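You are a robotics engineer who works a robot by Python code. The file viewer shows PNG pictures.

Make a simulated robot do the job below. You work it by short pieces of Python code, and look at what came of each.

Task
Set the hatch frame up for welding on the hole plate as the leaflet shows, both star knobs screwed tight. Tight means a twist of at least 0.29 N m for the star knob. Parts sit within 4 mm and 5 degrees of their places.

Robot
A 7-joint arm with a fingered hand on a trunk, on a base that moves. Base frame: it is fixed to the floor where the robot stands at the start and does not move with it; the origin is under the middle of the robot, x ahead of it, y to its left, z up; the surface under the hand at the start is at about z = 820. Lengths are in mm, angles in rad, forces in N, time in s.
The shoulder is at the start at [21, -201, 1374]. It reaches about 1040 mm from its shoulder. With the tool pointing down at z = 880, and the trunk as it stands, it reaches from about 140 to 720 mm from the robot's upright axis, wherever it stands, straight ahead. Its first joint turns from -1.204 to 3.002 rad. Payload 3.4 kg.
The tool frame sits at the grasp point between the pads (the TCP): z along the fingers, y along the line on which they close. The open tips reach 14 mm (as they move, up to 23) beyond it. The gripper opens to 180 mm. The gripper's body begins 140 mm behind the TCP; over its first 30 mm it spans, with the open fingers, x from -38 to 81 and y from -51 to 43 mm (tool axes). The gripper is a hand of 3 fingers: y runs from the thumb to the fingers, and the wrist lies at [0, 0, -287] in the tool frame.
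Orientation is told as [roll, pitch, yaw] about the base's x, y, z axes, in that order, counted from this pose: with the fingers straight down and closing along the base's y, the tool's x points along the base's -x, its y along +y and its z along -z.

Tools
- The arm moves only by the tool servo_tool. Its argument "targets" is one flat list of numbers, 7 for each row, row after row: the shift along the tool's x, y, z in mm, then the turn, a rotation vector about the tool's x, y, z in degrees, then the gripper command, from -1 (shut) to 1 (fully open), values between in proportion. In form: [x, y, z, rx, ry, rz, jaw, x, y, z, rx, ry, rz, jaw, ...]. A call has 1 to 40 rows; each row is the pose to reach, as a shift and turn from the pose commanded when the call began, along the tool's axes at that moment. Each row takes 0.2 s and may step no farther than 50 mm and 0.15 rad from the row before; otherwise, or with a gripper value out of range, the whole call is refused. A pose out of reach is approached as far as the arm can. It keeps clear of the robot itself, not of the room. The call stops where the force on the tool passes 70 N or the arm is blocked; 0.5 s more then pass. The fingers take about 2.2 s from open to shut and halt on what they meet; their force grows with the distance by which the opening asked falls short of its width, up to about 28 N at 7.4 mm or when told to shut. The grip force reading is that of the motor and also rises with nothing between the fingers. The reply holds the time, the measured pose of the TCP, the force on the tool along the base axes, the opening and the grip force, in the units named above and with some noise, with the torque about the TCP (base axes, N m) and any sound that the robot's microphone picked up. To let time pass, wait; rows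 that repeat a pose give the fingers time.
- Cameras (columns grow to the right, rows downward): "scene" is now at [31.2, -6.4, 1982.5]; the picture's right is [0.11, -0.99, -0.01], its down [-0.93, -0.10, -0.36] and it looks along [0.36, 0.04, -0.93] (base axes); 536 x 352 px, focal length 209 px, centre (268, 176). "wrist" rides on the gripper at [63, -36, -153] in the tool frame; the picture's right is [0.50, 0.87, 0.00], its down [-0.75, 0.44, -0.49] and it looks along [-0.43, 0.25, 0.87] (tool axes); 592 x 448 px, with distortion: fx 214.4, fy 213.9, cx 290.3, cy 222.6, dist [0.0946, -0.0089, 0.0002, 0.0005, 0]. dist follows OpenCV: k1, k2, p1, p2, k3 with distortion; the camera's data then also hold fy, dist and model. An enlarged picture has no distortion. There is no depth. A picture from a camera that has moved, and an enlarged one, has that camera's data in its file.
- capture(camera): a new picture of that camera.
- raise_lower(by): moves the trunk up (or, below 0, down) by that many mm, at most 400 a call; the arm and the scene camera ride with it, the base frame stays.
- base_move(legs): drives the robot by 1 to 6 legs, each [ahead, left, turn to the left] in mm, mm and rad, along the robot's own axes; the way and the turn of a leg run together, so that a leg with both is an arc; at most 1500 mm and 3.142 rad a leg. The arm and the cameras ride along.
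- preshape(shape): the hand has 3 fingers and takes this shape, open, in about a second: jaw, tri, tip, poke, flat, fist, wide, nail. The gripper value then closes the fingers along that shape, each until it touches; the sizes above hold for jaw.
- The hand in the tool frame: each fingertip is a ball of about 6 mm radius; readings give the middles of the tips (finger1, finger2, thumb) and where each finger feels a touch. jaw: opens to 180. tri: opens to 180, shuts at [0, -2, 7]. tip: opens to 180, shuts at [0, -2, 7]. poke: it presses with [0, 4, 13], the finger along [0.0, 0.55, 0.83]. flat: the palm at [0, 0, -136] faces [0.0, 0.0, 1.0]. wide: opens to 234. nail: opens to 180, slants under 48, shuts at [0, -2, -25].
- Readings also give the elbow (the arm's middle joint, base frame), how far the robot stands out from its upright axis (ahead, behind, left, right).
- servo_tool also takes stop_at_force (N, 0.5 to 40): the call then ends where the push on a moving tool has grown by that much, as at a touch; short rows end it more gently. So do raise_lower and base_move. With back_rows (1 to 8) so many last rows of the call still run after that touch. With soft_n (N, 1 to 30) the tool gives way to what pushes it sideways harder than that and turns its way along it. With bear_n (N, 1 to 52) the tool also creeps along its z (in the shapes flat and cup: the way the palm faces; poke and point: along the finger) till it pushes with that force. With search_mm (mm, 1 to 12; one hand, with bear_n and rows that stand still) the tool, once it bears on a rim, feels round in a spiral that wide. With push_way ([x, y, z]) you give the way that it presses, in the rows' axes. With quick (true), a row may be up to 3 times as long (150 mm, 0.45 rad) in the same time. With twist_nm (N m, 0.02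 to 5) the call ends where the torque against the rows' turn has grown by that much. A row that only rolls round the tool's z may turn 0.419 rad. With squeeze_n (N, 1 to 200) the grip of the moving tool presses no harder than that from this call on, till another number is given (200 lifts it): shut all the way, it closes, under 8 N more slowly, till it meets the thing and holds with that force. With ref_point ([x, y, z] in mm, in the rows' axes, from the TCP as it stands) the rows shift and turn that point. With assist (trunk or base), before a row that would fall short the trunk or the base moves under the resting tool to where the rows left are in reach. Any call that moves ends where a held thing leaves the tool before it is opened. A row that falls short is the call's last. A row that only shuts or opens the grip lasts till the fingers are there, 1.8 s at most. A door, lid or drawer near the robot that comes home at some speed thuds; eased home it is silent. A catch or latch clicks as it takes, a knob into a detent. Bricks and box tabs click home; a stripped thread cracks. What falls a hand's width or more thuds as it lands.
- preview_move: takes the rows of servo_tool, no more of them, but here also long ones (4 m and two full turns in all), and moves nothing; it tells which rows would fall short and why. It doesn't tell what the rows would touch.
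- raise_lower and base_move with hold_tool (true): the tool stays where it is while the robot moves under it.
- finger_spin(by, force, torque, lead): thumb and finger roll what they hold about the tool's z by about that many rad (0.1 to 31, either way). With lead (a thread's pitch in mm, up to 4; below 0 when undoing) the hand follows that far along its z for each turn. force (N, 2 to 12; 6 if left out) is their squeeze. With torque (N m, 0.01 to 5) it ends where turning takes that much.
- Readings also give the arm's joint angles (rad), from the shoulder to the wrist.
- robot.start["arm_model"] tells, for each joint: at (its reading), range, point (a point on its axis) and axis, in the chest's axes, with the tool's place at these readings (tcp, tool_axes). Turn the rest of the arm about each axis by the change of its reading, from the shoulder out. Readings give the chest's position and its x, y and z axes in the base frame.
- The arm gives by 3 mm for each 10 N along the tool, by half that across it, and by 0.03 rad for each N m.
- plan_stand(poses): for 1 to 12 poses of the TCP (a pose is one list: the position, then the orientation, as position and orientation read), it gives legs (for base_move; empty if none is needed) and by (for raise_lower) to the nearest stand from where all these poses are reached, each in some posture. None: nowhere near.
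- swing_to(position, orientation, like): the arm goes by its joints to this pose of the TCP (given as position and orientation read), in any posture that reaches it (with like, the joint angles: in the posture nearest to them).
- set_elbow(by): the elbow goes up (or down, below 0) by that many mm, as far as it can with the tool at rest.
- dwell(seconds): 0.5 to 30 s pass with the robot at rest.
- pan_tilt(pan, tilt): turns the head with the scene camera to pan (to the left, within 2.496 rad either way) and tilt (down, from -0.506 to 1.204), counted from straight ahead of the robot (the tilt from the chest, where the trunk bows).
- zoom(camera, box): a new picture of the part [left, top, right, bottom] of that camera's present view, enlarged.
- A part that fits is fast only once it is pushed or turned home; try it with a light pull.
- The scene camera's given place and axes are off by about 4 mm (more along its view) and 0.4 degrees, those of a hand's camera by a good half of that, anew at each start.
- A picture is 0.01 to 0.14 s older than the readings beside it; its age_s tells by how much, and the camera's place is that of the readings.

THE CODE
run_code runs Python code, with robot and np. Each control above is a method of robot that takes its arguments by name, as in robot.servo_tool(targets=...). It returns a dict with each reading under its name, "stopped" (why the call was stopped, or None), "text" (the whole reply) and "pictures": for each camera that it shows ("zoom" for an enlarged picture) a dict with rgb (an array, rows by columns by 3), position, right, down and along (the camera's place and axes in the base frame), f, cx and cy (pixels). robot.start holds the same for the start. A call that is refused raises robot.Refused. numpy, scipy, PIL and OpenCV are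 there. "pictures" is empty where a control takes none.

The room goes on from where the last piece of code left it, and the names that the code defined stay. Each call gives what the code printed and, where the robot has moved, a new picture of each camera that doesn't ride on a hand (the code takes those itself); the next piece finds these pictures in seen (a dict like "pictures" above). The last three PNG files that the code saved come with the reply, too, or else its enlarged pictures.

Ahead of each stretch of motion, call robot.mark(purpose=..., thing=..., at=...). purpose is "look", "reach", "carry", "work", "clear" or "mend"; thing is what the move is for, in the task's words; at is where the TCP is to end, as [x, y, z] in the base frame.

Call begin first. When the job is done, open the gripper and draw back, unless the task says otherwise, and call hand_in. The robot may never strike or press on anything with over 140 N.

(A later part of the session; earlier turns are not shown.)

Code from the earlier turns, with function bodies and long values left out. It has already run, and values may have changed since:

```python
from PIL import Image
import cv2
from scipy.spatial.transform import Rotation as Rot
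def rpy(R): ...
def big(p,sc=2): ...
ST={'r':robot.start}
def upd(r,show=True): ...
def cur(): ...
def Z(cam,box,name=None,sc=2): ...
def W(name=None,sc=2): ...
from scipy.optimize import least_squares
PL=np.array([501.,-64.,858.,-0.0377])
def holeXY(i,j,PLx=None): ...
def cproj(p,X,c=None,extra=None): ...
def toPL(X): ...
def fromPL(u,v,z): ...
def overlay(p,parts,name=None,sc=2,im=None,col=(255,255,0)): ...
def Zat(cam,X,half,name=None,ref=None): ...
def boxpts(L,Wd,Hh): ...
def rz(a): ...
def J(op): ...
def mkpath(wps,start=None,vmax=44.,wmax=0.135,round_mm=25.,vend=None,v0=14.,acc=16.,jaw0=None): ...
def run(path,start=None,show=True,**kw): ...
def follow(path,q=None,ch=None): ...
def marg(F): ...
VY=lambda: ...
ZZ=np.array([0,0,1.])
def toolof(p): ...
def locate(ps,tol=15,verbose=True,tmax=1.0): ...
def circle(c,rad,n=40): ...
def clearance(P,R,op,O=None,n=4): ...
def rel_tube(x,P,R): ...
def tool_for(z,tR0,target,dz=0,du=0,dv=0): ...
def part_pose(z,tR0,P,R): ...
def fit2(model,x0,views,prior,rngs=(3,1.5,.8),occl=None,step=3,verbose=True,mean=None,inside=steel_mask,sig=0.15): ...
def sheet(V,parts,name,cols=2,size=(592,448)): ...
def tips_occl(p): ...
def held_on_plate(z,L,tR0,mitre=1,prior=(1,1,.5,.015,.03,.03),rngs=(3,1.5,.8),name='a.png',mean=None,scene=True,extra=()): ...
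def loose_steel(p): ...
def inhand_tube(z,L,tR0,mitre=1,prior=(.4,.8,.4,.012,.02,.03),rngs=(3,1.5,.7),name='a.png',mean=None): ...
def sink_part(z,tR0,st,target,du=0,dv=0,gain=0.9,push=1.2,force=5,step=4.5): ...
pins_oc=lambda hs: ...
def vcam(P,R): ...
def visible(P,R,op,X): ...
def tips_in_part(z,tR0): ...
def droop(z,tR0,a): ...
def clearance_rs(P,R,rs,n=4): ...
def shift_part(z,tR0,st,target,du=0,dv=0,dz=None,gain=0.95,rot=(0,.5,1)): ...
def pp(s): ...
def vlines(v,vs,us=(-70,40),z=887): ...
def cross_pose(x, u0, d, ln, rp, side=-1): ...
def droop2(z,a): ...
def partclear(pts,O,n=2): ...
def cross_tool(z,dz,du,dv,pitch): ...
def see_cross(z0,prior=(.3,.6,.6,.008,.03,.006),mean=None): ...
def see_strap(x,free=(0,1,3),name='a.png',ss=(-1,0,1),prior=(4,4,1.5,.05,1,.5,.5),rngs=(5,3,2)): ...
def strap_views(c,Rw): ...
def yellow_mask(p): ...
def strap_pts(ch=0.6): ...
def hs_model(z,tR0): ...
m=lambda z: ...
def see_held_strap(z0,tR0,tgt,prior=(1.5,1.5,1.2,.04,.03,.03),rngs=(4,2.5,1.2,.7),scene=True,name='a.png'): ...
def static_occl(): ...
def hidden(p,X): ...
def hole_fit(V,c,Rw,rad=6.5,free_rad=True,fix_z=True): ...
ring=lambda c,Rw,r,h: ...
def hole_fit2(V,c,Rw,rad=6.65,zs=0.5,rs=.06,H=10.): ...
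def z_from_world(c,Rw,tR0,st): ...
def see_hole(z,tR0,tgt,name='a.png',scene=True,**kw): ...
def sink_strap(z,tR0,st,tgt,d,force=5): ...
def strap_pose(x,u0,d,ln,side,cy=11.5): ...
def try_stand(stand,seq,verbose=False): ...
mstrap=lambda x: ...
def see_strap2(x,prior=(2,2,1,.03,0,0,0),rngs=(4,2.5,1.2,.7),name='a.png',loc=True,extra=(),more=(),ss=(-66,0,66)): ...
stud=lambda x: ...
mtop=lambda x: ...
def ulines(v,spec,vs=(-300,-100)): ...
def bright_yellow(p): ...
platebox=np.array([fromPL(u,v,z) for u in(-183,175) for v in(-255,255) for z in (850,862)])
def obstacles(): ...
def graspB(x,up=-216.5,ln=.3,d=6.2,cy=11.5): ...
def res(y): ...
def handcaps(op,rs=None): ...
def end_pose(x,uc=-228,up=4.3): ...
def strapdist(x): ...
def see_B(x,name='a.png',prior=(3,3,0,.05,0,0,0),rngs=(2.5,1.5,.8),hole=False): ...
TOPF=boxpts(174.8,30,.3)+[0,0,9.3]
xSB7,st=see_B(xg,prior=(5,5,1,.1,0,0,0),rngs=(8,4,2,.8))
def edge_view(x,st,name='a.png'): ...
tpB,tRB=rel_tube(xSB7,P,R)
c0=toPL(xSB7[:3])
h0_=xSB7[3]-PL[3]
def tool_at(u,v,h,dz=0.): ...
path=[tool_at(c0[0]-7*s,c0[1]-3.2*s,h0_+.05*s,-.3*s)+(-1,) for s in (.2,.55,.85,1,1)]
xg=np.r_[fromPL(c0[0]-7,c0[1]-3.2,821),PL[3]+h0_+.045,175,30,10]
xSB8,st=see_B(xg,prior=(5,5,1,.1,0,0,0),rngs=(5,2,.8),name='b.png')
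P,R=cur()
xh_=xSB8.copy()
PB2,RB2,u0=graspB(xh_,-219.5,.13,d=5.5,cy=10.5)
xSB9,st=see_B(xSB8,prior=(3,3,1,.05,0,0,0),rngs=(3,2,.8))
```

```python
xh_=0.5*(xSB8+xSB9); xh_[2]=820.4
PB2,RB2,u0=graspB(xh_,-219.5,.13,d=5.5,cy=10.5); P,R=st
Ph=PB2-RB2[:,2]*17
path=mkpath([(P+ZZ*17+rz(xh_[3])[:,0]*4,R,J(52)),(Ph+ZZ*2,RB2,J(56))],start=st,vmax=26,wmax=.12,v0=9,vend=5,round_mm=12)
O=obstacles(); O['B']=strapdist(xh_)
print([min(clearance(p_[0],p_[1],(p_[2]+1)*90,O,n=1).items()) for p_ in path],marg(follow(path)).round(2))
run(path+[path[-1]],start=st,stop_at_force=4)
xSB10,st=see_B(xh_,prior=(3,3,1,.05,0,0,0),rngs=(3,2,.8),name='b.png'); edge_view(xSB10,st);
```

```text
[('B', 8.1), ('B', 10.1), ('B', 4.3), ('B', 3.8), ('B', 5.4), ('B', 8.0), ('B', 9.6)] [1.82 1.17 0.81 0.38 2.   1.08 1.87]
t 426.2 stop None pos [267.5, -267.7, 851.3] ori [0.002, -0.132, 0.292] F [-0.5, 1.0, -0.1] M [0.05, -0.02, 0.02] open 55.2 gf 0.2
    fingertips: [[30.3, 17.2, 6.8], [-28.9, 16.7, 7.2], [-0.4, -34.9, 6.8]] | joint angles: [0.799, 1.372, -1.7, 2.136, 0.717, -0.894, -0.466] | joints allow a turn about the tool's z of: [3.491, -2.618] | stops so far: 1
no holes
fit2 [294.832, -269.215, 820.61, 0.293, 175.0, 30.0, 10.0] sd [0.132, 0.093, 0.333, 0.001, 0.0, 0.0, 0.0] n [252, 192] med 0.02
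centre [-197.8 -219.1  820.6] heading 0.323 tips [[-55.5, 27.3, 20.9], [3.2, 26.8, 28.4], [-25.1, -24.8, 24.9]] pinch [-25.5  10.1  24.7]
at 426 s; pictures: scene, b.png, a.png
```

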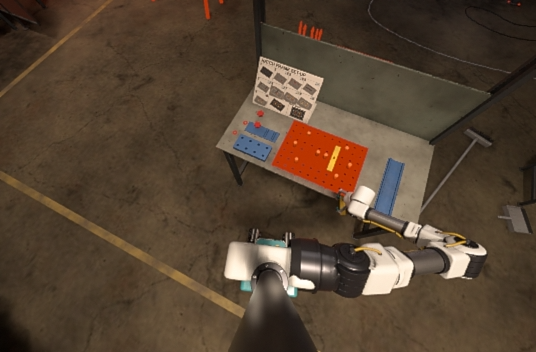

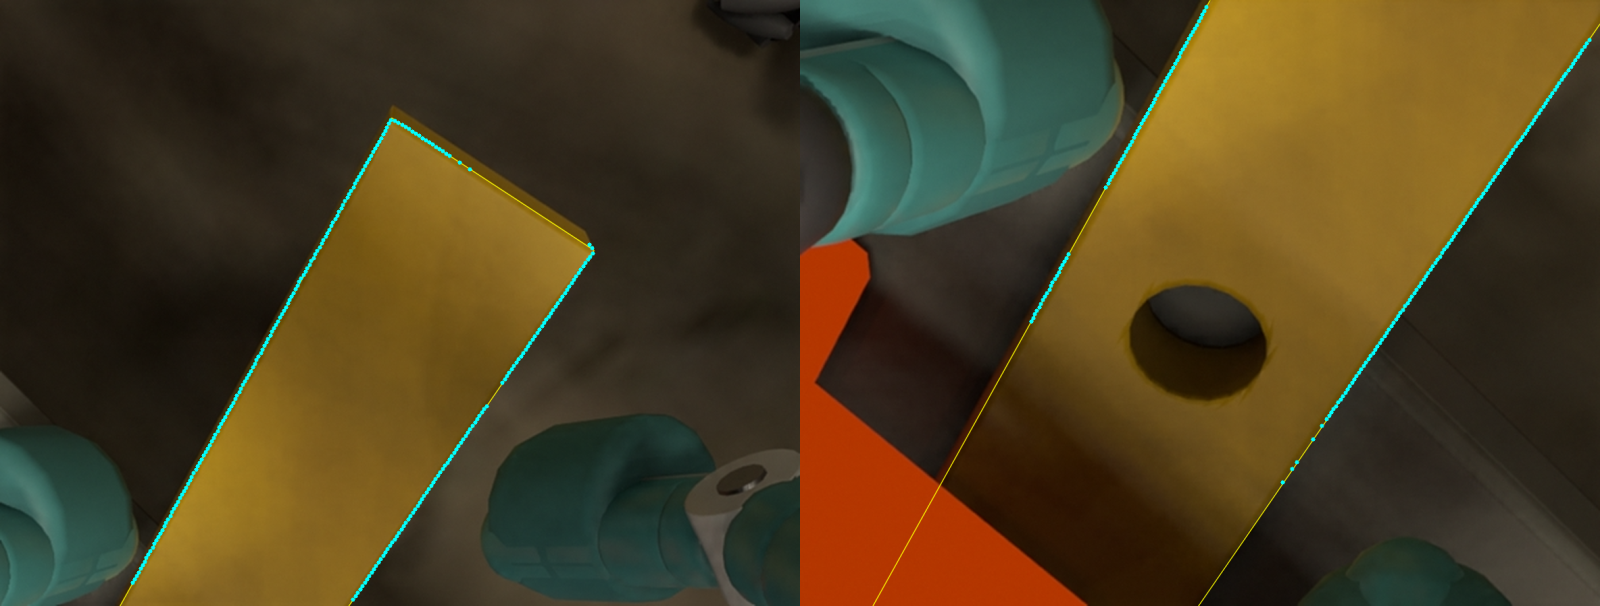

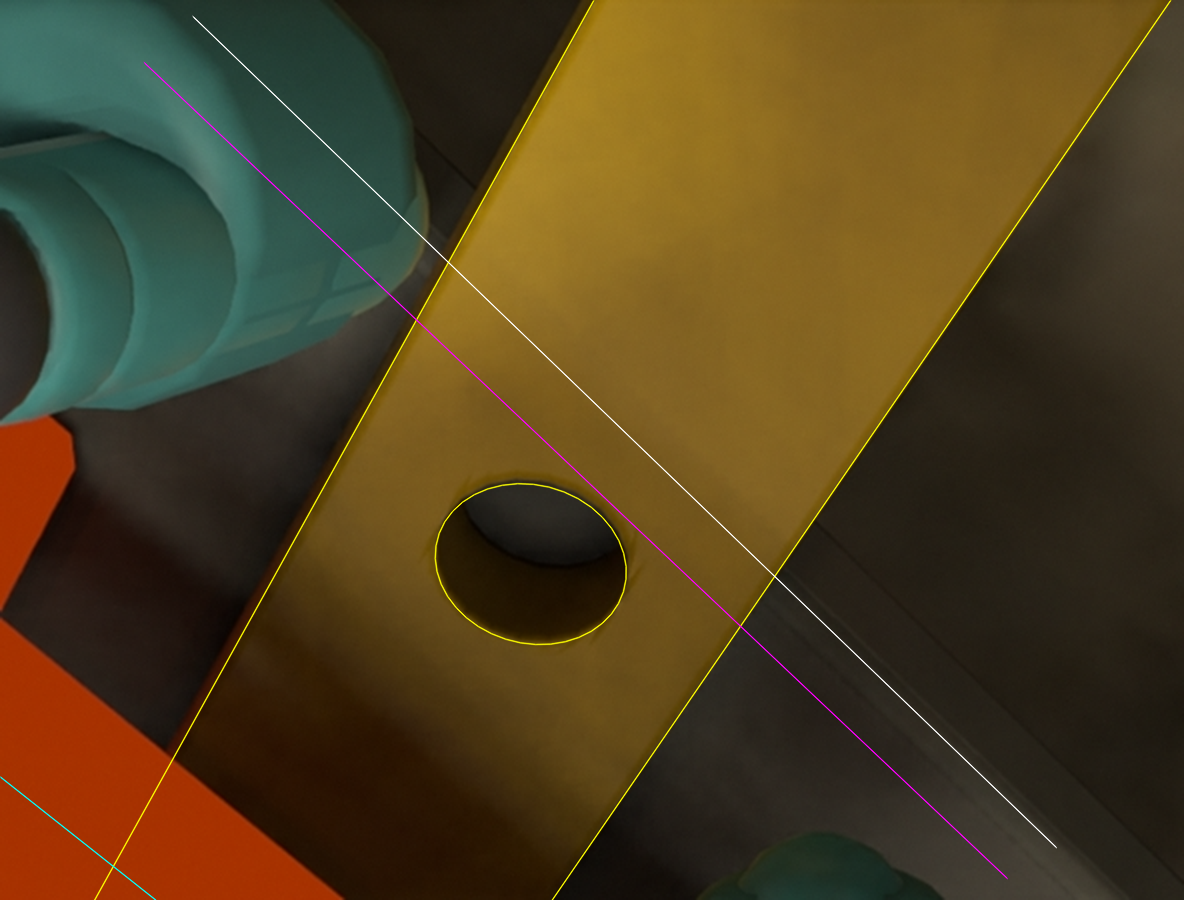

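```python
PB2,RB2,u0=graspB(xSB10,-219.2,.13,d=4.5,cy=10.5)
path=mkpath([(PB2,RB2,J(56))],start=st,vmax=10,v0=5,vend=3)
run(path+[path[-1]],start=st,stop_at_force=3)
xSB11,st=see_B(xSB10,prior=(3,3,1.5,.05,0,0,0),rngs=(3,2,.8))
```

```text
t 427.6 stop None pos [270.5, -266.5, 833.9] ori [0.001, -0.132, 0.293] F [-0.3, -0.2, 0.6] M [0.0, 0.05, 0.03] open 55.2 gf 0.1
    fingertips: [[30.3, 17.2, 6.8], [-28.9, 16.7, 7.2], [-0.4, -34.9, 6.8]] | joint angles: [0.82, 1.335, -1.756, 2.08, 0.696, -0.855, -0.447] | joints allow a turn about the tool's z of: [3.491, -2.618] | stops so far: 1
no holes
fit2 [292.128, -269.537, 820.893, 0.295, 175.0, 30.0, 10.0] sd [0.091, 0.087, 0.313, 0.001, 0.0, 0.0, 0.0] n [271, 202] med 0.02
centre [-200.5 -219.5  820.9] heading 0.325 tips [[-50.9, 27.0, 1.8], [7.9, 26.5, 9.3], [-20.4, -25.1, 5.8]] pinch [-20.8   9.8   5.6]
at 428 s; pictures: scene, a.png
```

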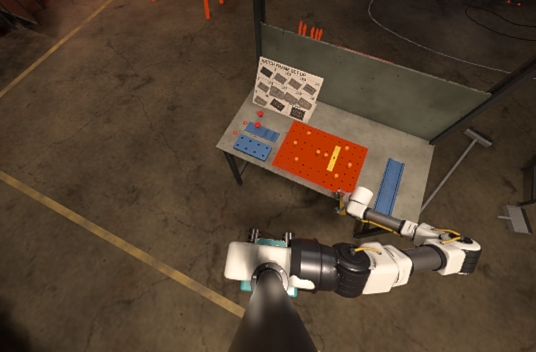

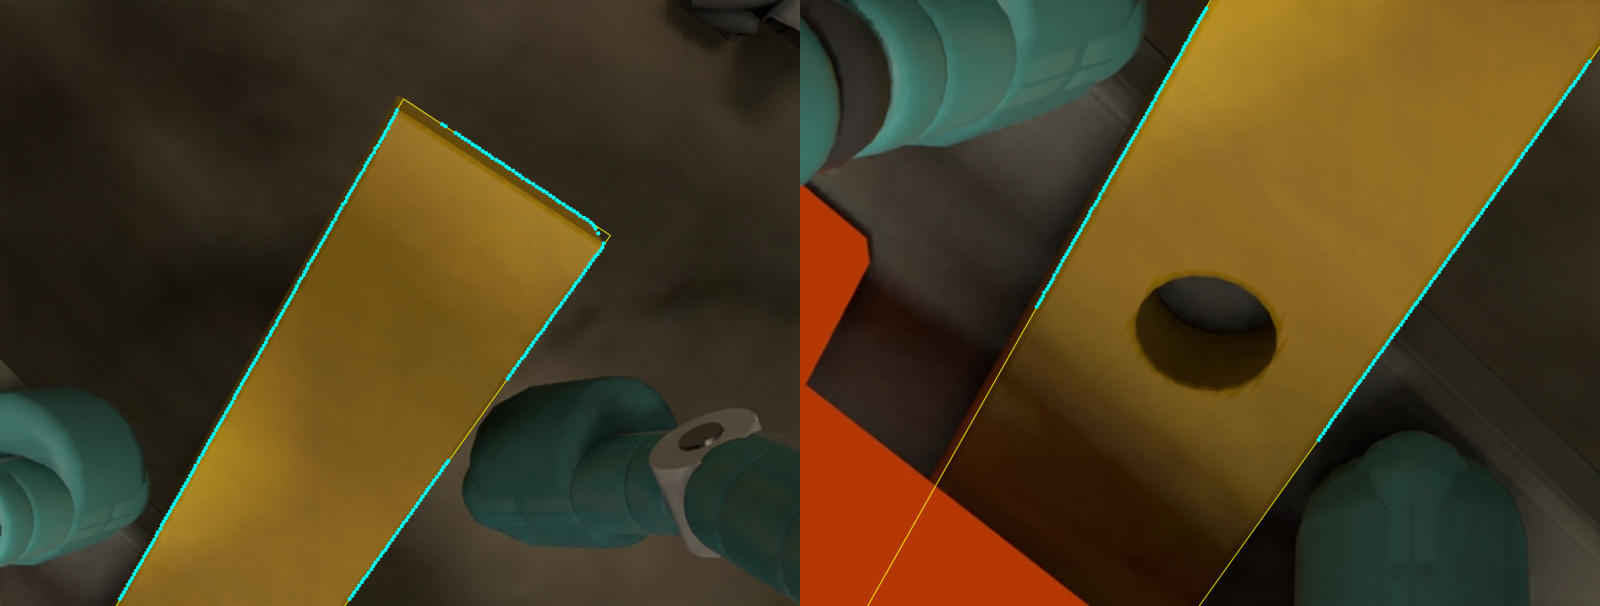

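```python
P,R=cur(); exq=rz(xSB11[3])[:,0]; D=exq*0.8-ZZ*1.1
run([(P+D,R,J(55.9)),(P+D,R,-1),(P+D,R,-1),(P+D,R,-1)],squeeze_n=10)
def pose_B(x,name='a.png',z0=None,tR0=None,prior=(2,2,1.5,.05,.05,.05)):
    """free pose of the second strap from its top face and hole"""
    P,R=cur()
    if z0 is None: tp,tR0=rel_tube(x,P,R); z0=np.r_[tp,0,0,0]
    c,Rw=part_pose(z0,tR0,P,R); V=[Zat('wrist',c+Rw@[s,0,10],[h,h,6]) for s,h in ((-62,36),(-5,30))]
    try: V.append(Zat('wrist',c+Rw@[60,0,10],[36,36,6]))
    except Exception: pass
    P,R=toolof(V[0]); m=lambda z:[(TOPF@(Rot.from_rotvec(z[3:6]).as_matrix()@tR0).T+z[:3])@R.T+P]
    oc={'wrist':tips_occl(V[0])+([platebox] if c[2]<850 else [])}
    z=fit2(m,z0,V,prior,(4,2,1,.7),occl=oc,inside=bright_yellow); c,Rw=part_pose(z,tR0,P,R)
    sheet(V,m(z)+[circle([0,0,9.7],6.7)@Rw.T+c],name,cols=3); print('centre',toPL(c).round(1),'roll,pitch,heading',Rot.from_matrix(rz(PL[3]).T@Rw).as_euler('xyz').round(3),'tips',tips_in_part(z,tR0))
    return z,tR0,(P,R)
xq=xSB10.copy()
zB,tRB,st=pose_B(xq)
```

```text
t 429.7 stop None pos [269.9, -266.9, 831.4] ori [0.002, -0.123, 0.292] F [0.3, 0.9, -1.0] M [-0.07, 0.02, 0.07] open 34.5 gf 10.0
    mean force: [0.07, 0.94, 1.14] | fingertips: [[8.0, 8.5, 4.9], [-9.9, 9.7, 4.9], [-0.2, -27.4, 6.6]] | touch: [[8.4, 5.5, 5.2], [-9.7, 5.6, 4.7], [0.0, -24.9, 6.5]] | joint angles: [0.824, 1.328, -1.756, 2.073, 0.714, -0.862, -0.459] | joints allow a turn about the tool's z of: [3.491, -2.618] | stops so far: 1
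fit2 [-20.114, -9.593, 13.438, -0.007, 0.002, -0.007] sd [0.182, 0.422, 0.872, 0.033, 0.008, 0.004] n [216, 42, 25] med 0.01
centre [-199.9 -219.   821. ] roll,pitch,heading [0.01 0.   0.33] tips [[-28.8, 18.4, 4.9], [-11.0, 19.4, 7.1], [-20.8, -17.6, 4.4]]
at 430 s; pictures: scene, a.png
```

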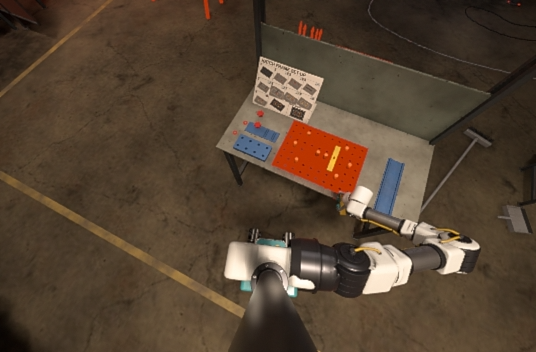

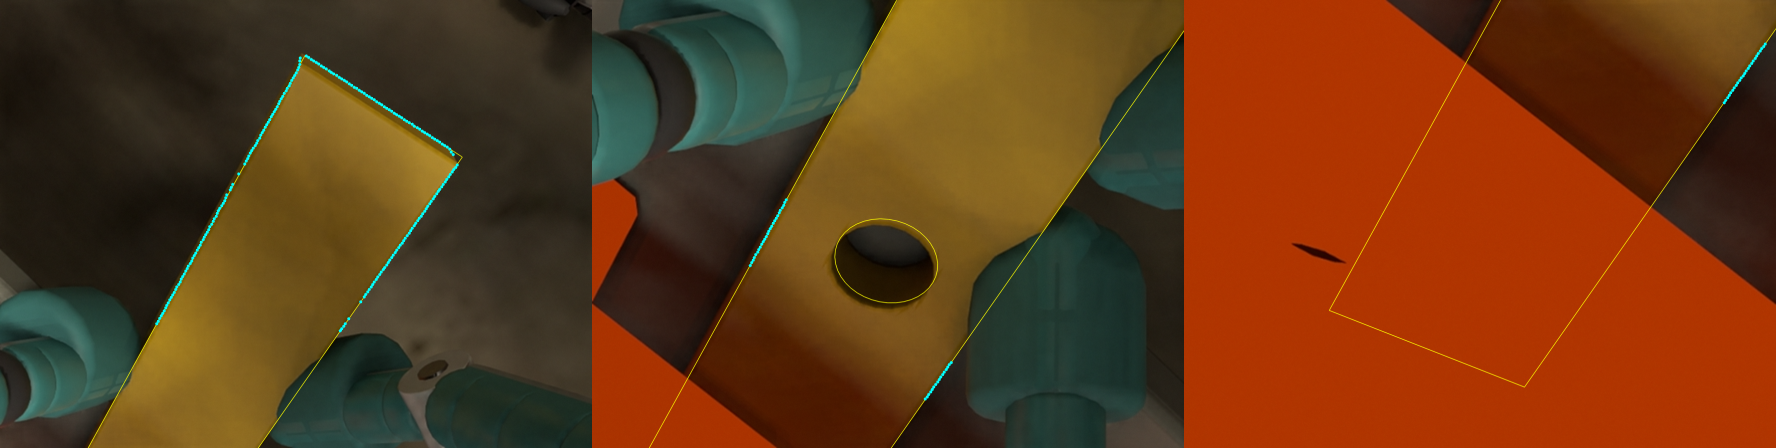

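```python
upd(robot.servo_tool(targets=[0,0,0,0,0,0,-1]*2,squeeze_n=28)); ST['jaw']=-1
zB[0]-=1.2
zB1,tRB,st=pose_B(None,z0=zB,tR0=tRB)
```

```text
t 430.8 stop None pos [270.1, -267.1, 831.5] ori [0.002, -0.123, 0.292] F [-0.1, 0.3, -0.2] M [0.0, -0.04, 0.04] open 32.6 gf 27.7
    mean force: [-0.46, 0.61, -0.17] | fingertips: [[3.9, 7.1, 4.4], [-4.5, 6.7, 3.9], [-0.3, -29.0, 5.4]] | touch: [[2.5, 4.5, 3.4], [-4.1, 4.4, 6.5], [-0.4, -25.6, 6.1]] | joint angles: [0.824, 1.328, -1.756, 2.073, 0.714, -0.86, -0.459] | joints allow a turn about the tool's z of: [3.491, -2.618] | stops so far: 1
fit2 [-20.308, -11.362, 12.8, -0.034, 0.002, 0.002] sd [0.19, 0.433, 0.783, 0.038, 0.009, 0.005] n [228, 44, 32] med 0.03
centre [-199.1 -220.8  821.8] roll,pitch,heading [0.03 0.   0.33] tips [[-25.0, 18.7, 4.7], [-16.7, 18.3, 6.3], [-20.8, -17.4, 5.4]]
at 431 s; pictures: scene, a.png
```

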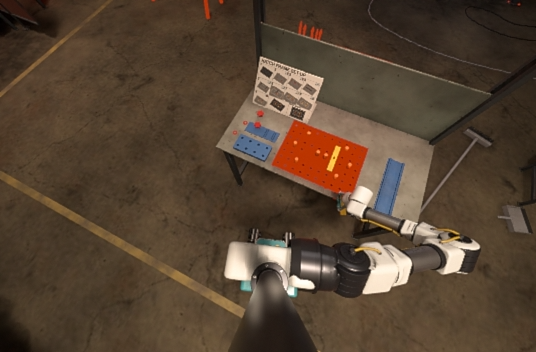

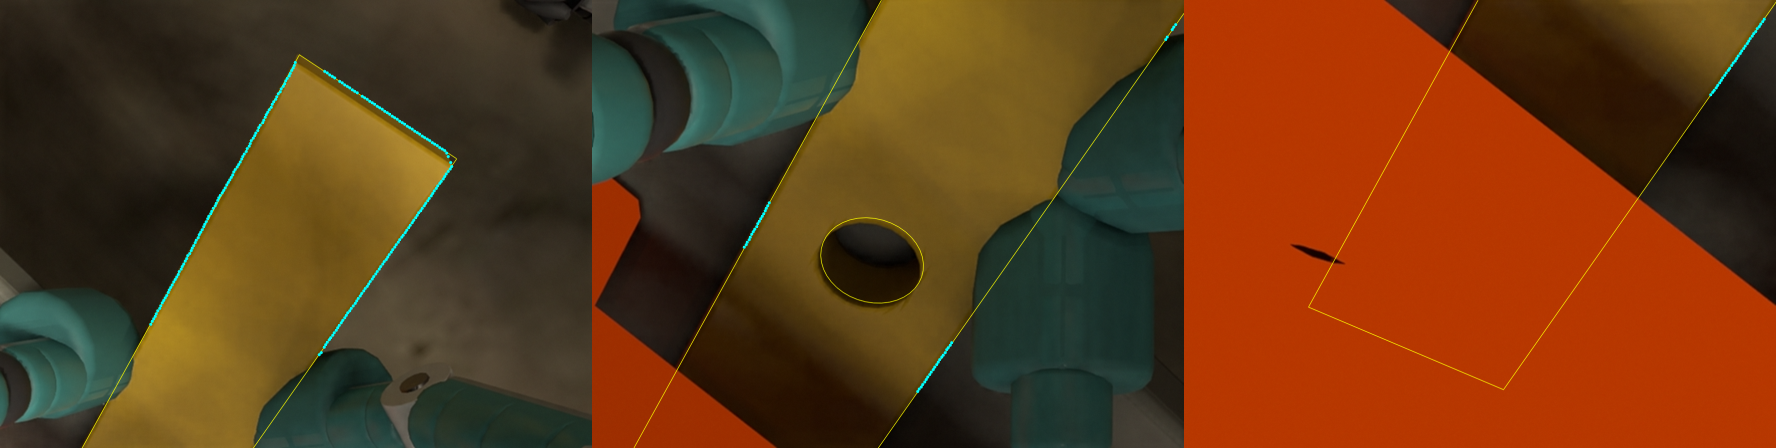

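```python
zB1[3]=-0.01
xS4=np.r_[holeXY(4,4)[:2],887.,PL[3],175,30,10]; tgB=xS4[:4]
robot.mark(purpose='carry',thing='second strap',at=[float(v) for v in tool_for(zB1,tRB,tgB,0)[0]])
P,R=cur(); c,Rw=part_pose(zB1,tRB,P,R); exq=Rw[:,0].copy(); exq[2]=0; exq/=np.linalg.norm(exq)
ln_=lambda a:Rot.from_rotvec(np.cross(ZZ,-exq)*a).as_matrix()@R
path=mkpath([(P-exq*14+ZZ*4,ln_(.05),None),(P-exq*78+ZZ*6,ln_(.07),None),(P-exq*84+ZZ*22,ln_(.14),None)],vmax=20,v0=5,vend=5,acc=6,round_mm=8)
print(len(path),marg(follow(path)).round(2))
run(path+[path[-1]],stop_at_force=12)
def droopB(z,a):
    piv=np.array(ST['r']['fingertips']); piv=(piv[:2].mean(0)+piv[2])/2
    Rt=Rot.from_rotvec(z[3:6]).as_matrix()@tRB; Rr=Rot.from_rotvec(Rt[:,1]*a)
    return np.r_[piv+Rr.apply(z[:3]-piv),(Rr*Rot.from_rotvec(z[3:6])).as_rotvec()]
p=W('b.png'); P,R=cur()
im=big(p,2)
for a,col in ((0,(255,255,255)),(.15,(0,255,255)),(.3,(255,0,255))): overlay(p,[hs_model(droopB(zB1,a),tRB)@R.T+P],im=im,col=col)
Image.fromarray(im).save('b.png'); s=Zat('scene',P+exq*20,[80,80,10],'c.png')
```

```text
8 [1.58 1.04 0.83 0.28 2.19 1.18 2.56]
t 435.3 stop None pos [189.8, -290.6, 852.1] ori [-0.001, -0.264, 0.294] F [1.1, -0.4, -4.3] M [0.01, 0.11, 0.01] open 32.7 gf 27.8
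    fingertips: [[2.9, 8.6, 3.3], [-3.7, 7.9, 3.1], [-0.4, -28.1, 5.8]] | touch: [[2.0, 6.0, 3.5], -, [-0.2, -25.3, 5.9]] | joint angles: [0.6, 1.518, -1.815, 2.244, 0.136, -0.735, -0.082] | joints allow a turn about the tool's z of: [2.967, -2.967] | stops so far: 1
at 435 s; pictures: scene, b.png, c.png
```

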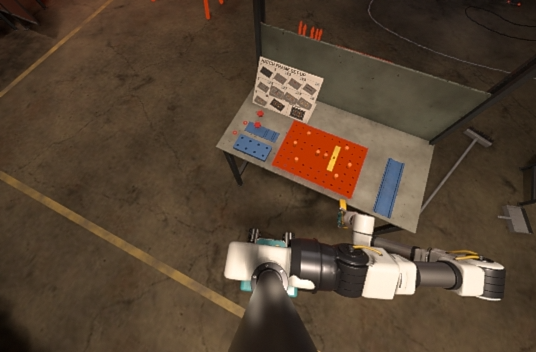

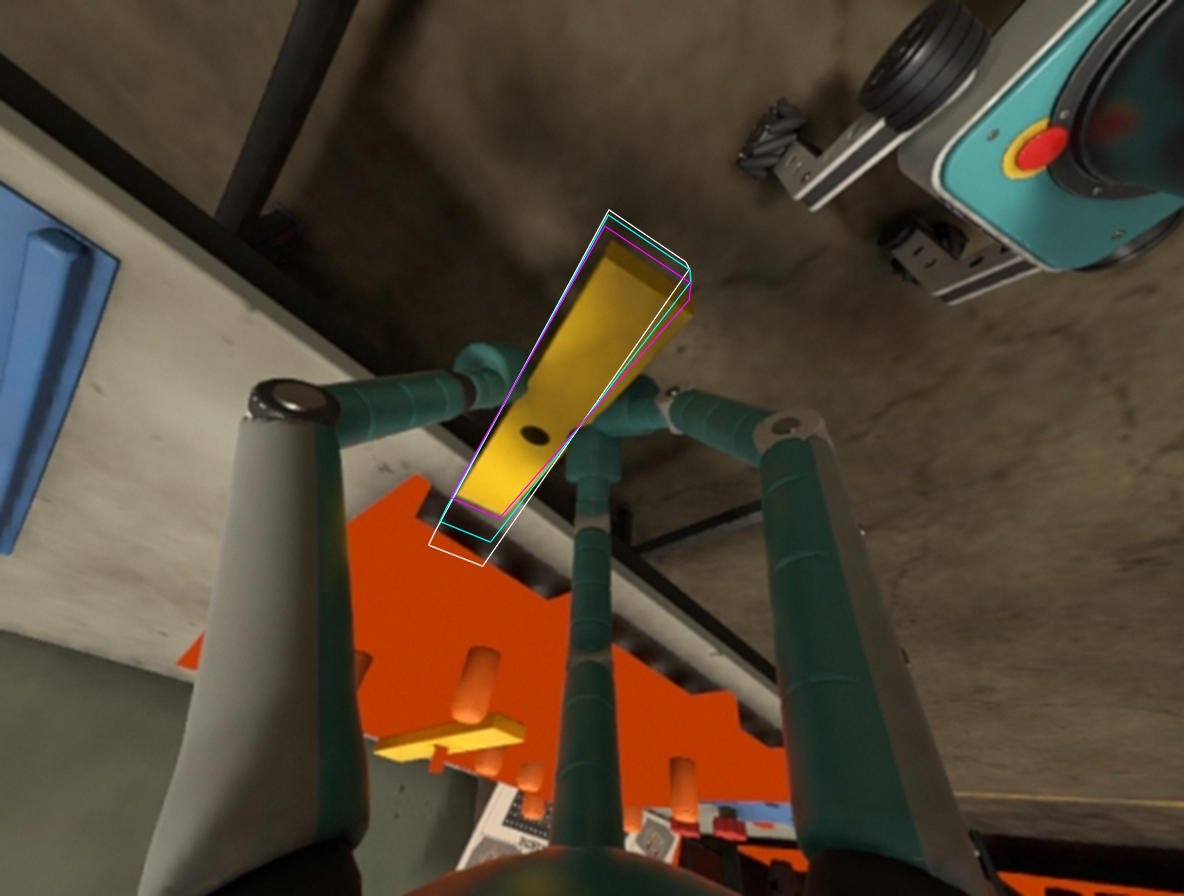

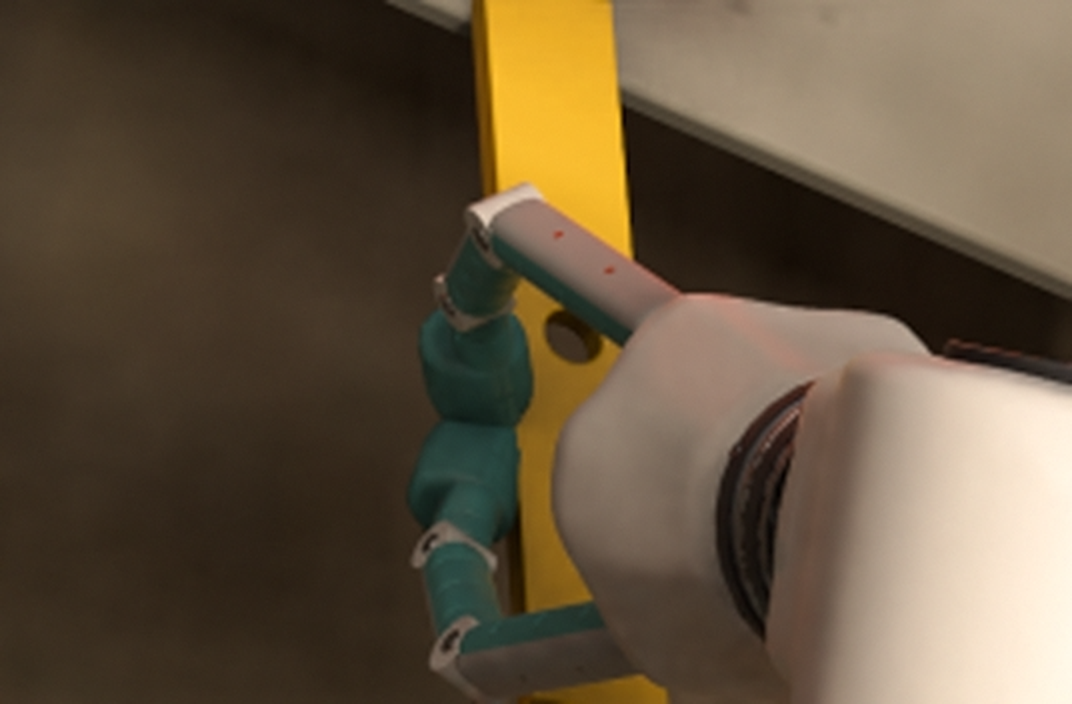

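```python
def corners_fit(p,pix,loc,z0,tR0,st,extra=()):
    P,R=toolof(p)
    def res(z):
        c,Rw=part_pose(z,tR0,P,R); return np.r_[(cproj(p,loc@Rw.T+c)-pix).ravel(),(z-z0)/np.array([5,5,5,.5,.5,.5])]
    s=least_squares(res,z0); return s.x,np.abs(s.fun[:-6]).max()
wz=Z('wrist',[200,105,370,275],'a.png')
z0=droopB(zB1,.33); P,R=toolof(wz); c,Rw=part_pose(z0,tRB,P,R)
sz=Zat('scene',c+Rw[:,0]*55,[55,55,10],'b.png')
```

```text
at 435 s; pictures: a.png, b.png
```

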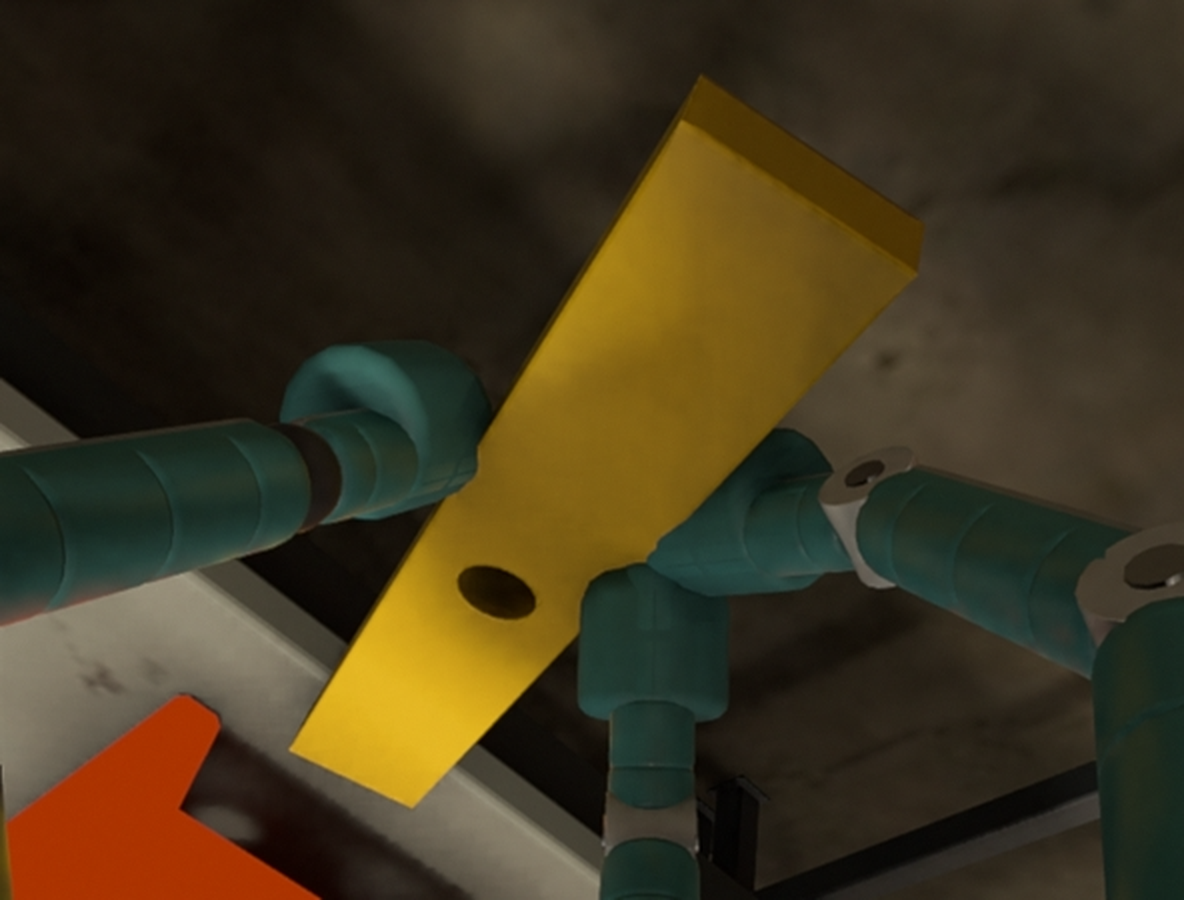

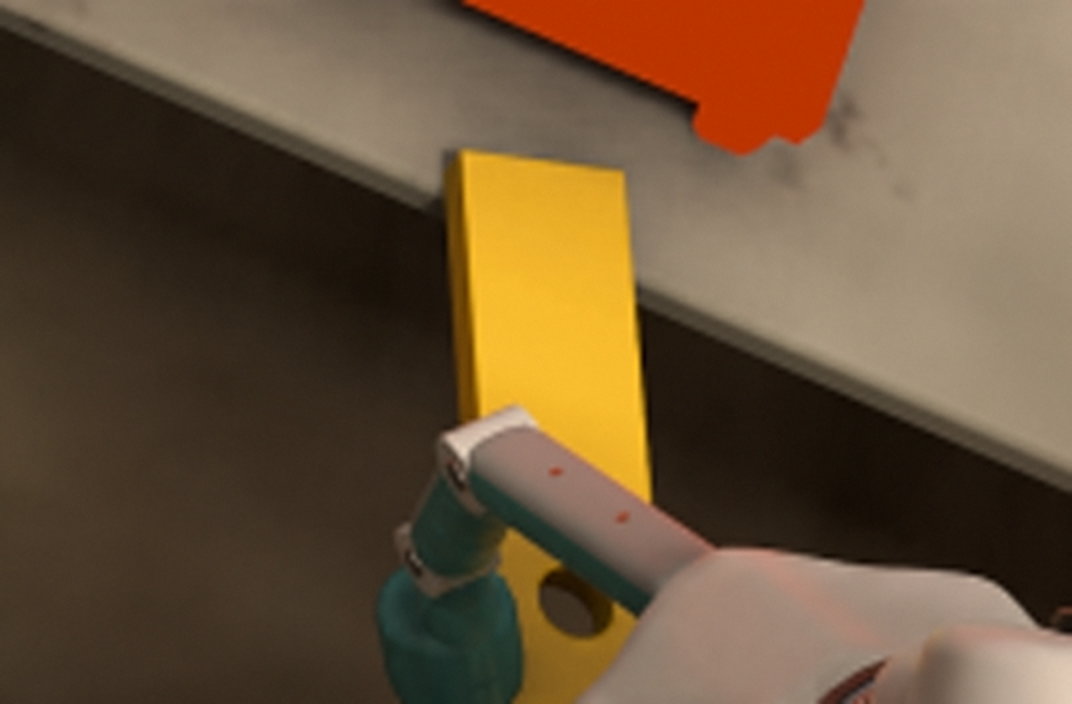

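```python
zp=[Zat('scene',holeXY(*h),[80,80,10]) for h in ((1,2),(7,2),(1,9),(7,9),(7,5))]; locate(zp+[sz])
obsB=[(wz,np.array([[680,121],[919,273],[701,73],[924,222],[288,750],[414,809],[497,592]])/2.,np.array([[-87.5,-15,9.5],[-87.5,15,9.5],[-87.5,-15,.3],[-87.5,15,.3],[87.3,-14.8,9.7],[87.3,14.8,9.7],[0,0,9.7]])),
      (sz,np.array([[461,149],[625,170],[446,163],[576,603]])/2.,np.array([[87.3,15,9.7],[87.3,-15,9.7],[87.3,15,.3],[0,0,9.7]]))]
P,R=toolof(wz)
def res(z):
    c,Rw=part_pose(z,tRB,P,R); return np.concatenate([(cproj(p,L@Rw.T+c)-px).ravel()*w_ for (p,px,L),w_ in zip(obsB,(1,.4))])
s=least_squares(res,z0); zB2=s.x; print(s.fun.round(1)); c,Rw=part_pose(zB2,tRB,P,R)
print(zB2.round(3),'centre',toPL(c).round(1),Rot.from_matrix(rz(PL[3]).T@Rw).as_euler('xyz').round(3),tips_in_part(zB2,tRB))
print(toPL(boxpts(175,30,10)@Rw.T+c).round(1))
```

```text
located by 35 holes: shift [1.04 0.89 0.29] turn [-1.   0.   0.4] mrad; rms 0.09
[ 0.9 -1.1 -0.5 -0.5 -0.8  0.7  0.4  0.8  0.2  0.9 -1.3 -0.9 -0.6  0.7 -0.7  0.3 -0.7  0.2 -0.9  1.9 -0.9 -0.2]
[-17.98 -10.65  20.02  -0.01   0.34   0.01] centre [-278.2 -245.   838. ] [0.01 0.2  0.32] [[-26.2, 19.2, 5.4], [-20.4, 18.6, 8.5], [-22.0, -17.5, 5.1]]
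[[-355.  -286.2  854.8]
 [-353.1 -285.7  864.6]
 [-364.4 -257.6  855.2]
 [-362.5 -257.2  865. ]
 [-192.  -232.3  820.8]
 [-190.2 -231.8  830.6]
 [-201.4 -203.8  821.2]
 [-199.5 -203.3  831. ]]
at 435 s; pictures: 2119_zoom.png, 2121_zoom.png, 2123_zoom.png
```

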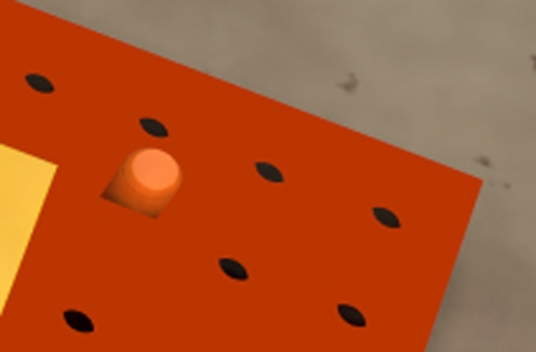

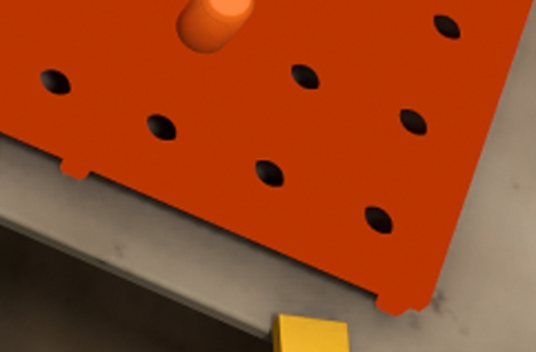

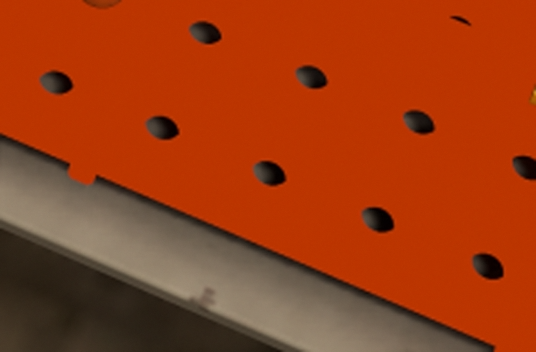

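```python
P,R=cur(); T=np.array(ST['r']['fingertips']); pv=(T[:2].mean(0)+T[2])/2; piv=P+R@pv
path=[]
for a in (.03,.075,.12,.15,.15,.15):
    Rn=Rot.from_rotvec(np.cross(ZZ,-exq)*a).as_matrix()@R; path.append((piv-Rn@pv+exq*a*8,Rn,-1))
print(marg(follow(path)).round(2))
run(path)
def silfit_B(z0,name='a.png',prior=(1.5,1.5,2,.05,.15,.04),rngs=(10,6,3,1.5,.8),loc=False,scene=False):
    P,R=cur(); c,Rw=part_pose(z0,tRB,P,R); V=[]
    for s,h in ((-62,40),(0,34),(62,40)):
        try: V.append(Zat('wrist',c+Rw@[s,0,8],[h,h,12]))
        except Exception: pass
    P,R=toolof(V[0]); m=lambda z:[hs_model(z,tRB)@R.T+P]
    z=fit2(m,z0,V,prior,rngs,occl={'wrist':tips_occl(V[0])},inside=yellow_mask); c,Rw=part_pose(z,tRB,P,R)
    sheet(V,m(z)+[circle([0,0,9.7],6.7)@Rw.T+c],name,cols=3); print('centre',toPL(c).round(1),'roll,pitch,heading',Rot.from_matrix(rz(PL[3]).T@Rw).as_euler('xyz').round(3),'tips',tips_in_part(z,tRB),'rear',toPL(c+Rw[:,0]*87.5).round(1))
    return z,(P,R)
p=W(); P,R=cur(); im=big(p,2)
for a,col in ((0,(255,255,255)),(.075,(0,255,255)),(.15,(255,0,255))): overlay(p,[hs_model(droopB(zB2,a),tRB)@R.T+P],im=im,col=col)
Image.fromarray(im[150:650,350:850]).resize((1000,1000)).save('b.png')
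```

```text
[1.5  1.04 0.78 0.3  2.58 1.31 2.76]
t 436.9 stop None pos [189.4, -291.1, 851.6] ori [0.001, -0.418, 0.292] F [0.0, -0.1, -5.3] M [0.02, 0.1, 0.01] open 32.7 gf 28.1
    mean force: [0.15, -0.37, -3.92] | fingertips: [[2.9, 8.6, 3.3], [-3.7, 7.9, 3.1], [-0.4, -28.1, 5.8]] | touch: [[2.1, 6.6, 3.3], -, [-0.3, -25.0, 6.0]] | joint angles: [0.515, 1.527, -1.848, 2.178, -0.288, -0.682, 0.246] | joints allow a turn about the tool's z of: [2.618, -3.142] | stops so far: 1
at 437 s; pictures: scene, b.png
```

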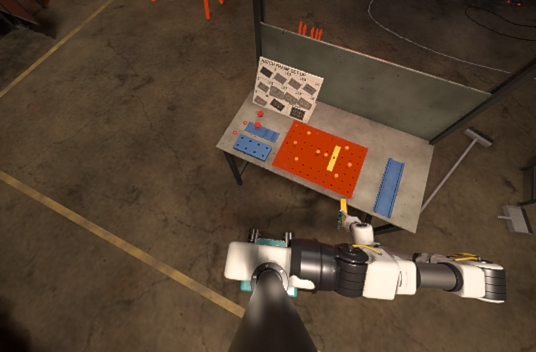

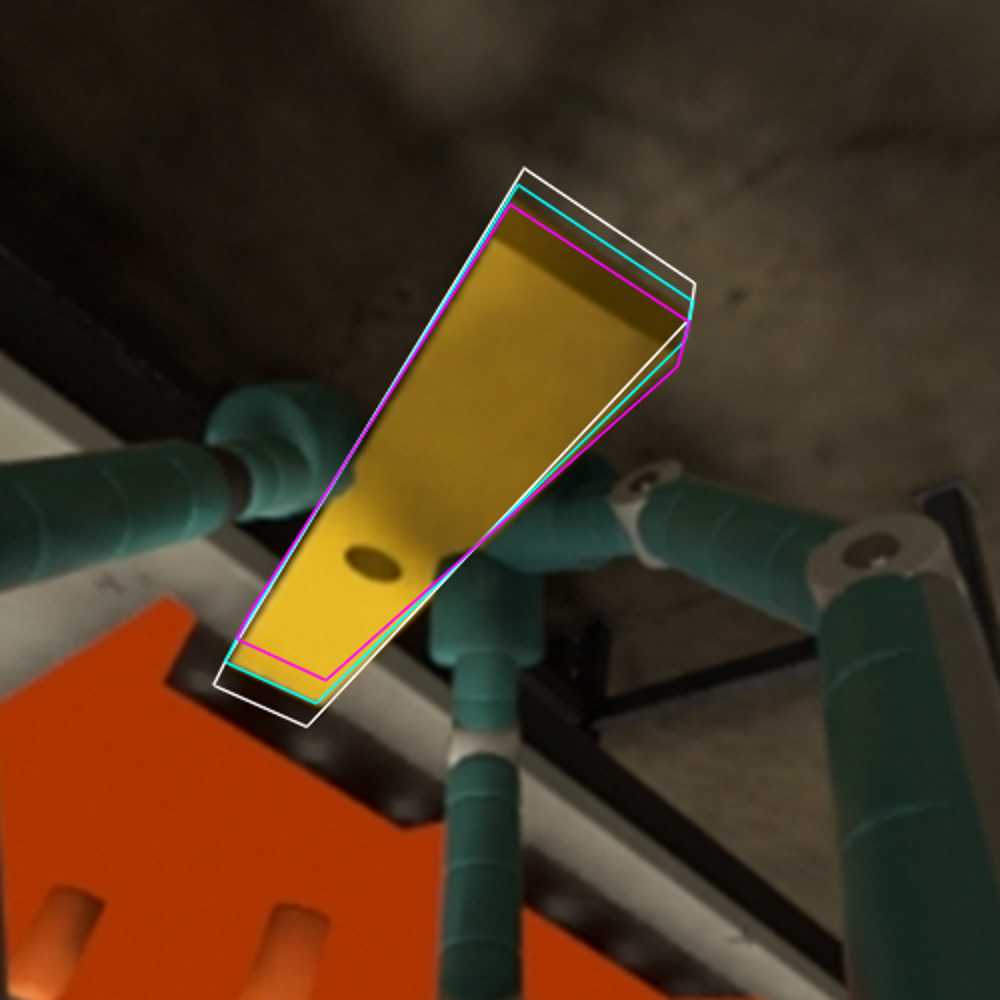

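```python
zB3,st=silfit_B(droopB(zB2,.07),rngs=(4,2,1,.7)); print(zB3.round(3))
upd(robot.dwell(seconds=1.0))
zB4,st=silfit_B(droopB(zB3,.02),rngs=(6,4,2,1,.7),name='b.png'); print(zB4.round(3))
```

```text
fit2 [-16.072, -10.376, 21.11, -0.029, 0.428, 0.004] sd [0.146, 0.127, 0.457, 0.007, 0.002, 0.003] n [116, 64, 145] med 0.03
centre [-276.2 -245.9  839.6] roll,pitch,heading [0.03 0.13 0.33] tips [[-25.4, 19.3, 4.7], [-19.9, 18.6, 8.4], [-21.5, -17.4, 5.3]] rear [-194.1 -217.9  827.9]
[-16.07 -10.38  21.11  -0.03   0.43   0.  ]
t 437.9 stop None pos [189.3, -291.3, 851.6] ori [0.001, -0.418, 0.292] F [-0.1, -0.4, -4.1] M [0.0, 0.09, -0.02] open 32.7 gf 28.2
    mean force: [0.11, 0.1, -4.04] | fingertips: [[2.9, 8.6, 3.3], [-3.7, 7.9, 3.1], [-0.4, -28.1, 5.8]] | touch: [[1.9, 5.7, 4.4], -, [-0.2, -26.1, 6.4]] | joint angles: [0.515, 1.527, -1.848, 2.178, -0.288, -0.681, 0.246] | stops so far: 1
fit2 [-16.028, -10.368, 21.087, -0.029, 0.429, 0.001] sd [0.144, 0.122, 0.442, 0.008, 0.002, 0.003] n [124, 55, 147] med 0.03
centre [-276.3 -246.1  839.7] roll,pitch,heading [0.03 0.14 0.33] tips [[-25.3, 19.3, 4.7], [-19.8, 18.7, 8.4], [-21.5, -17.4, 5.3]] rear [-194.3 -217.9  827.9]
[-16.03 -10.37  21.09  -0.03   0.43   0.  ]
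at 438 s; pictures: scene, a.png, b.png
```

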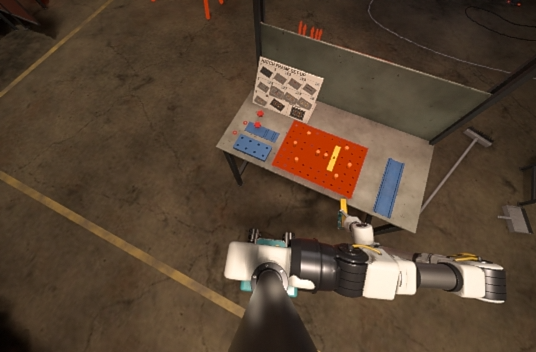

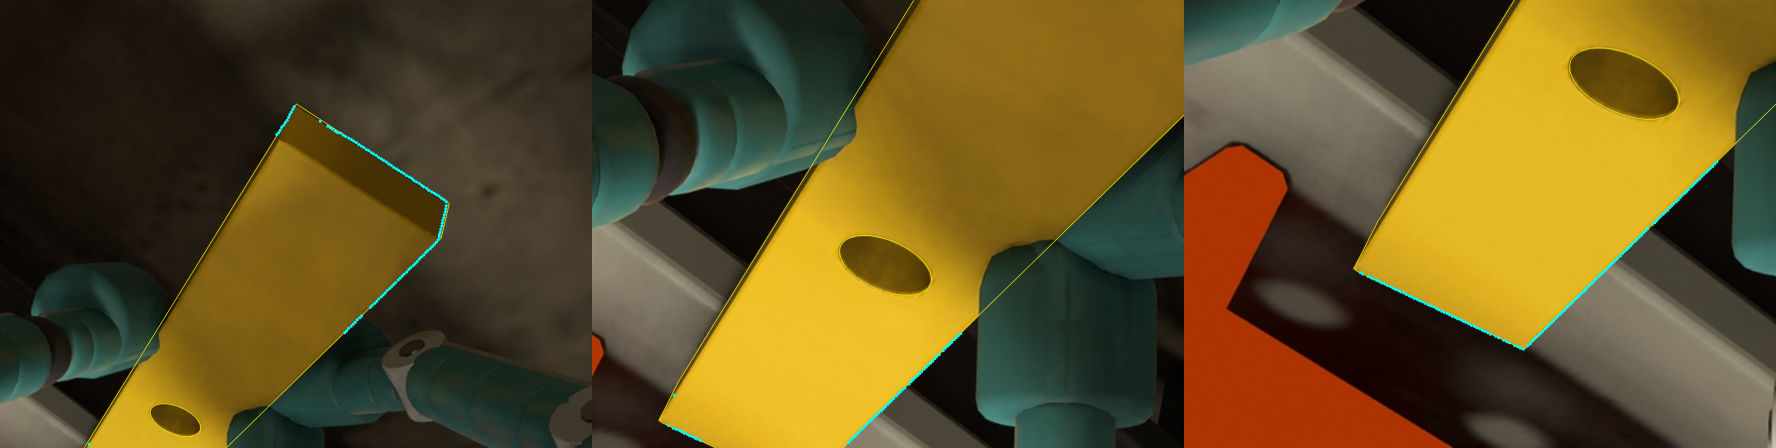

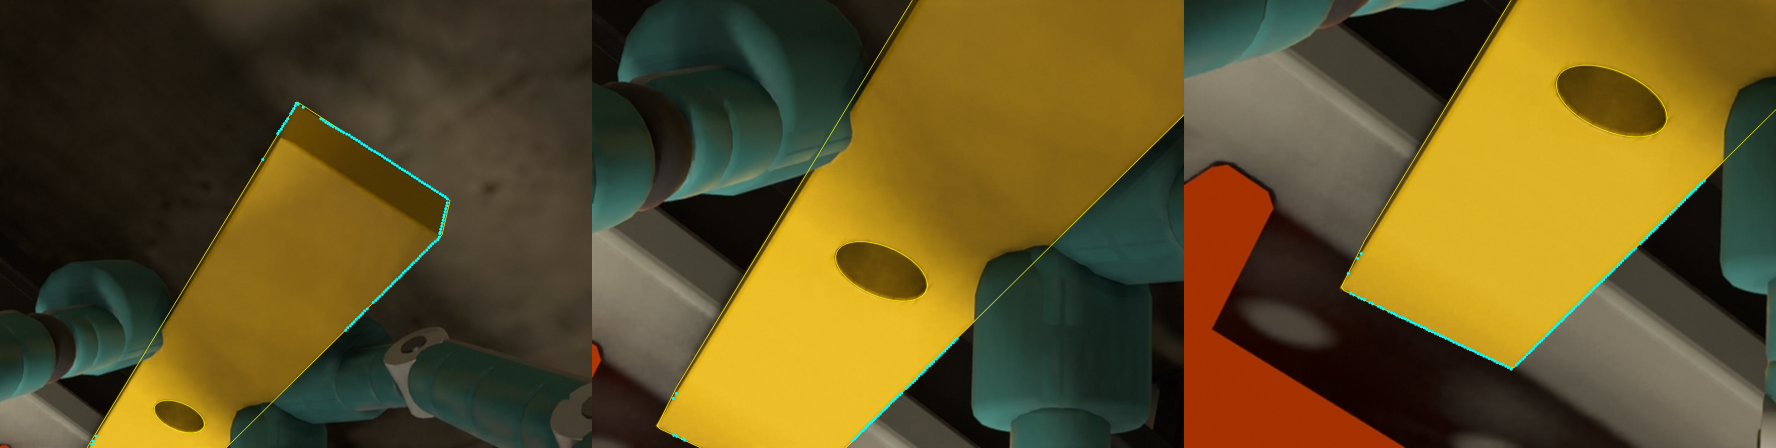

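```python
P,R=cur()
for dl,dz,dv in ((0,45,0),(.1,40,0),(.1,60,0),(.1,40,-30)):
    Rn=Rot.from_rotvec(np.cross(ZZ,-exq)*dl).as_matrix()@R
    F=follow(mkpath([(P+ZZ*dz+VY()*dv,Rn,None)])); print(dl,dz,dv,F[-1].round(2))
Pt,Rt=tool_for(zB4,tRB,tgB,36); print(Pt,rpy(Rt))
pv_=vcam(Pt,Rt); print(toPL(pv_['position']))
print([(h,cproj(pv_,holeXY(*h)).round(0).tolist()) for h in ((7,4),(7,5),(6,3),(6,4),(6,5),(6,6),(5,4),(5,5))])
```

```text
0 45 0 [   0.43    1.63   -1.73    2.28   -0.22   -0.66    0.18    0.     -1.08 -559.88 1422.29]
0.1 40 0 [   0.4     1.61   -1.76    2.21   -0.52   -0.67    0.42    0.      0.09 -559.26 1415.36]
0.1 60 0 [   0.38    1.66   -1.73    2.27   -0.49   -0.67    0.39    0.     -5.64 -561.39 1432.59]
0.1 40 -30 [   0.4     1.66   -1.78    2.16   -0.62   -0.58    0.52    0.     -7.89 -562.04 1433.79]
[477.12  30.36 932.28] [-0.03 -0.55 -0.02]
[-161.27   51.98 1030.65]
[((7, 4), [440.0, -67.0]), ((7, 5), [348.0, -173.0]), ((6, 3), [415.0, 103.0]), ((6, 4), [358.0, 59.0]), ((6, 5), [292.0, 4.0]), ((6, 6), [208.0, -71.0]), ((5, 4), [317.0, 122.0]), ((5, 5), [265.0, 86.0])]
at 438 s; pictures: none, as the robot has not moved
```

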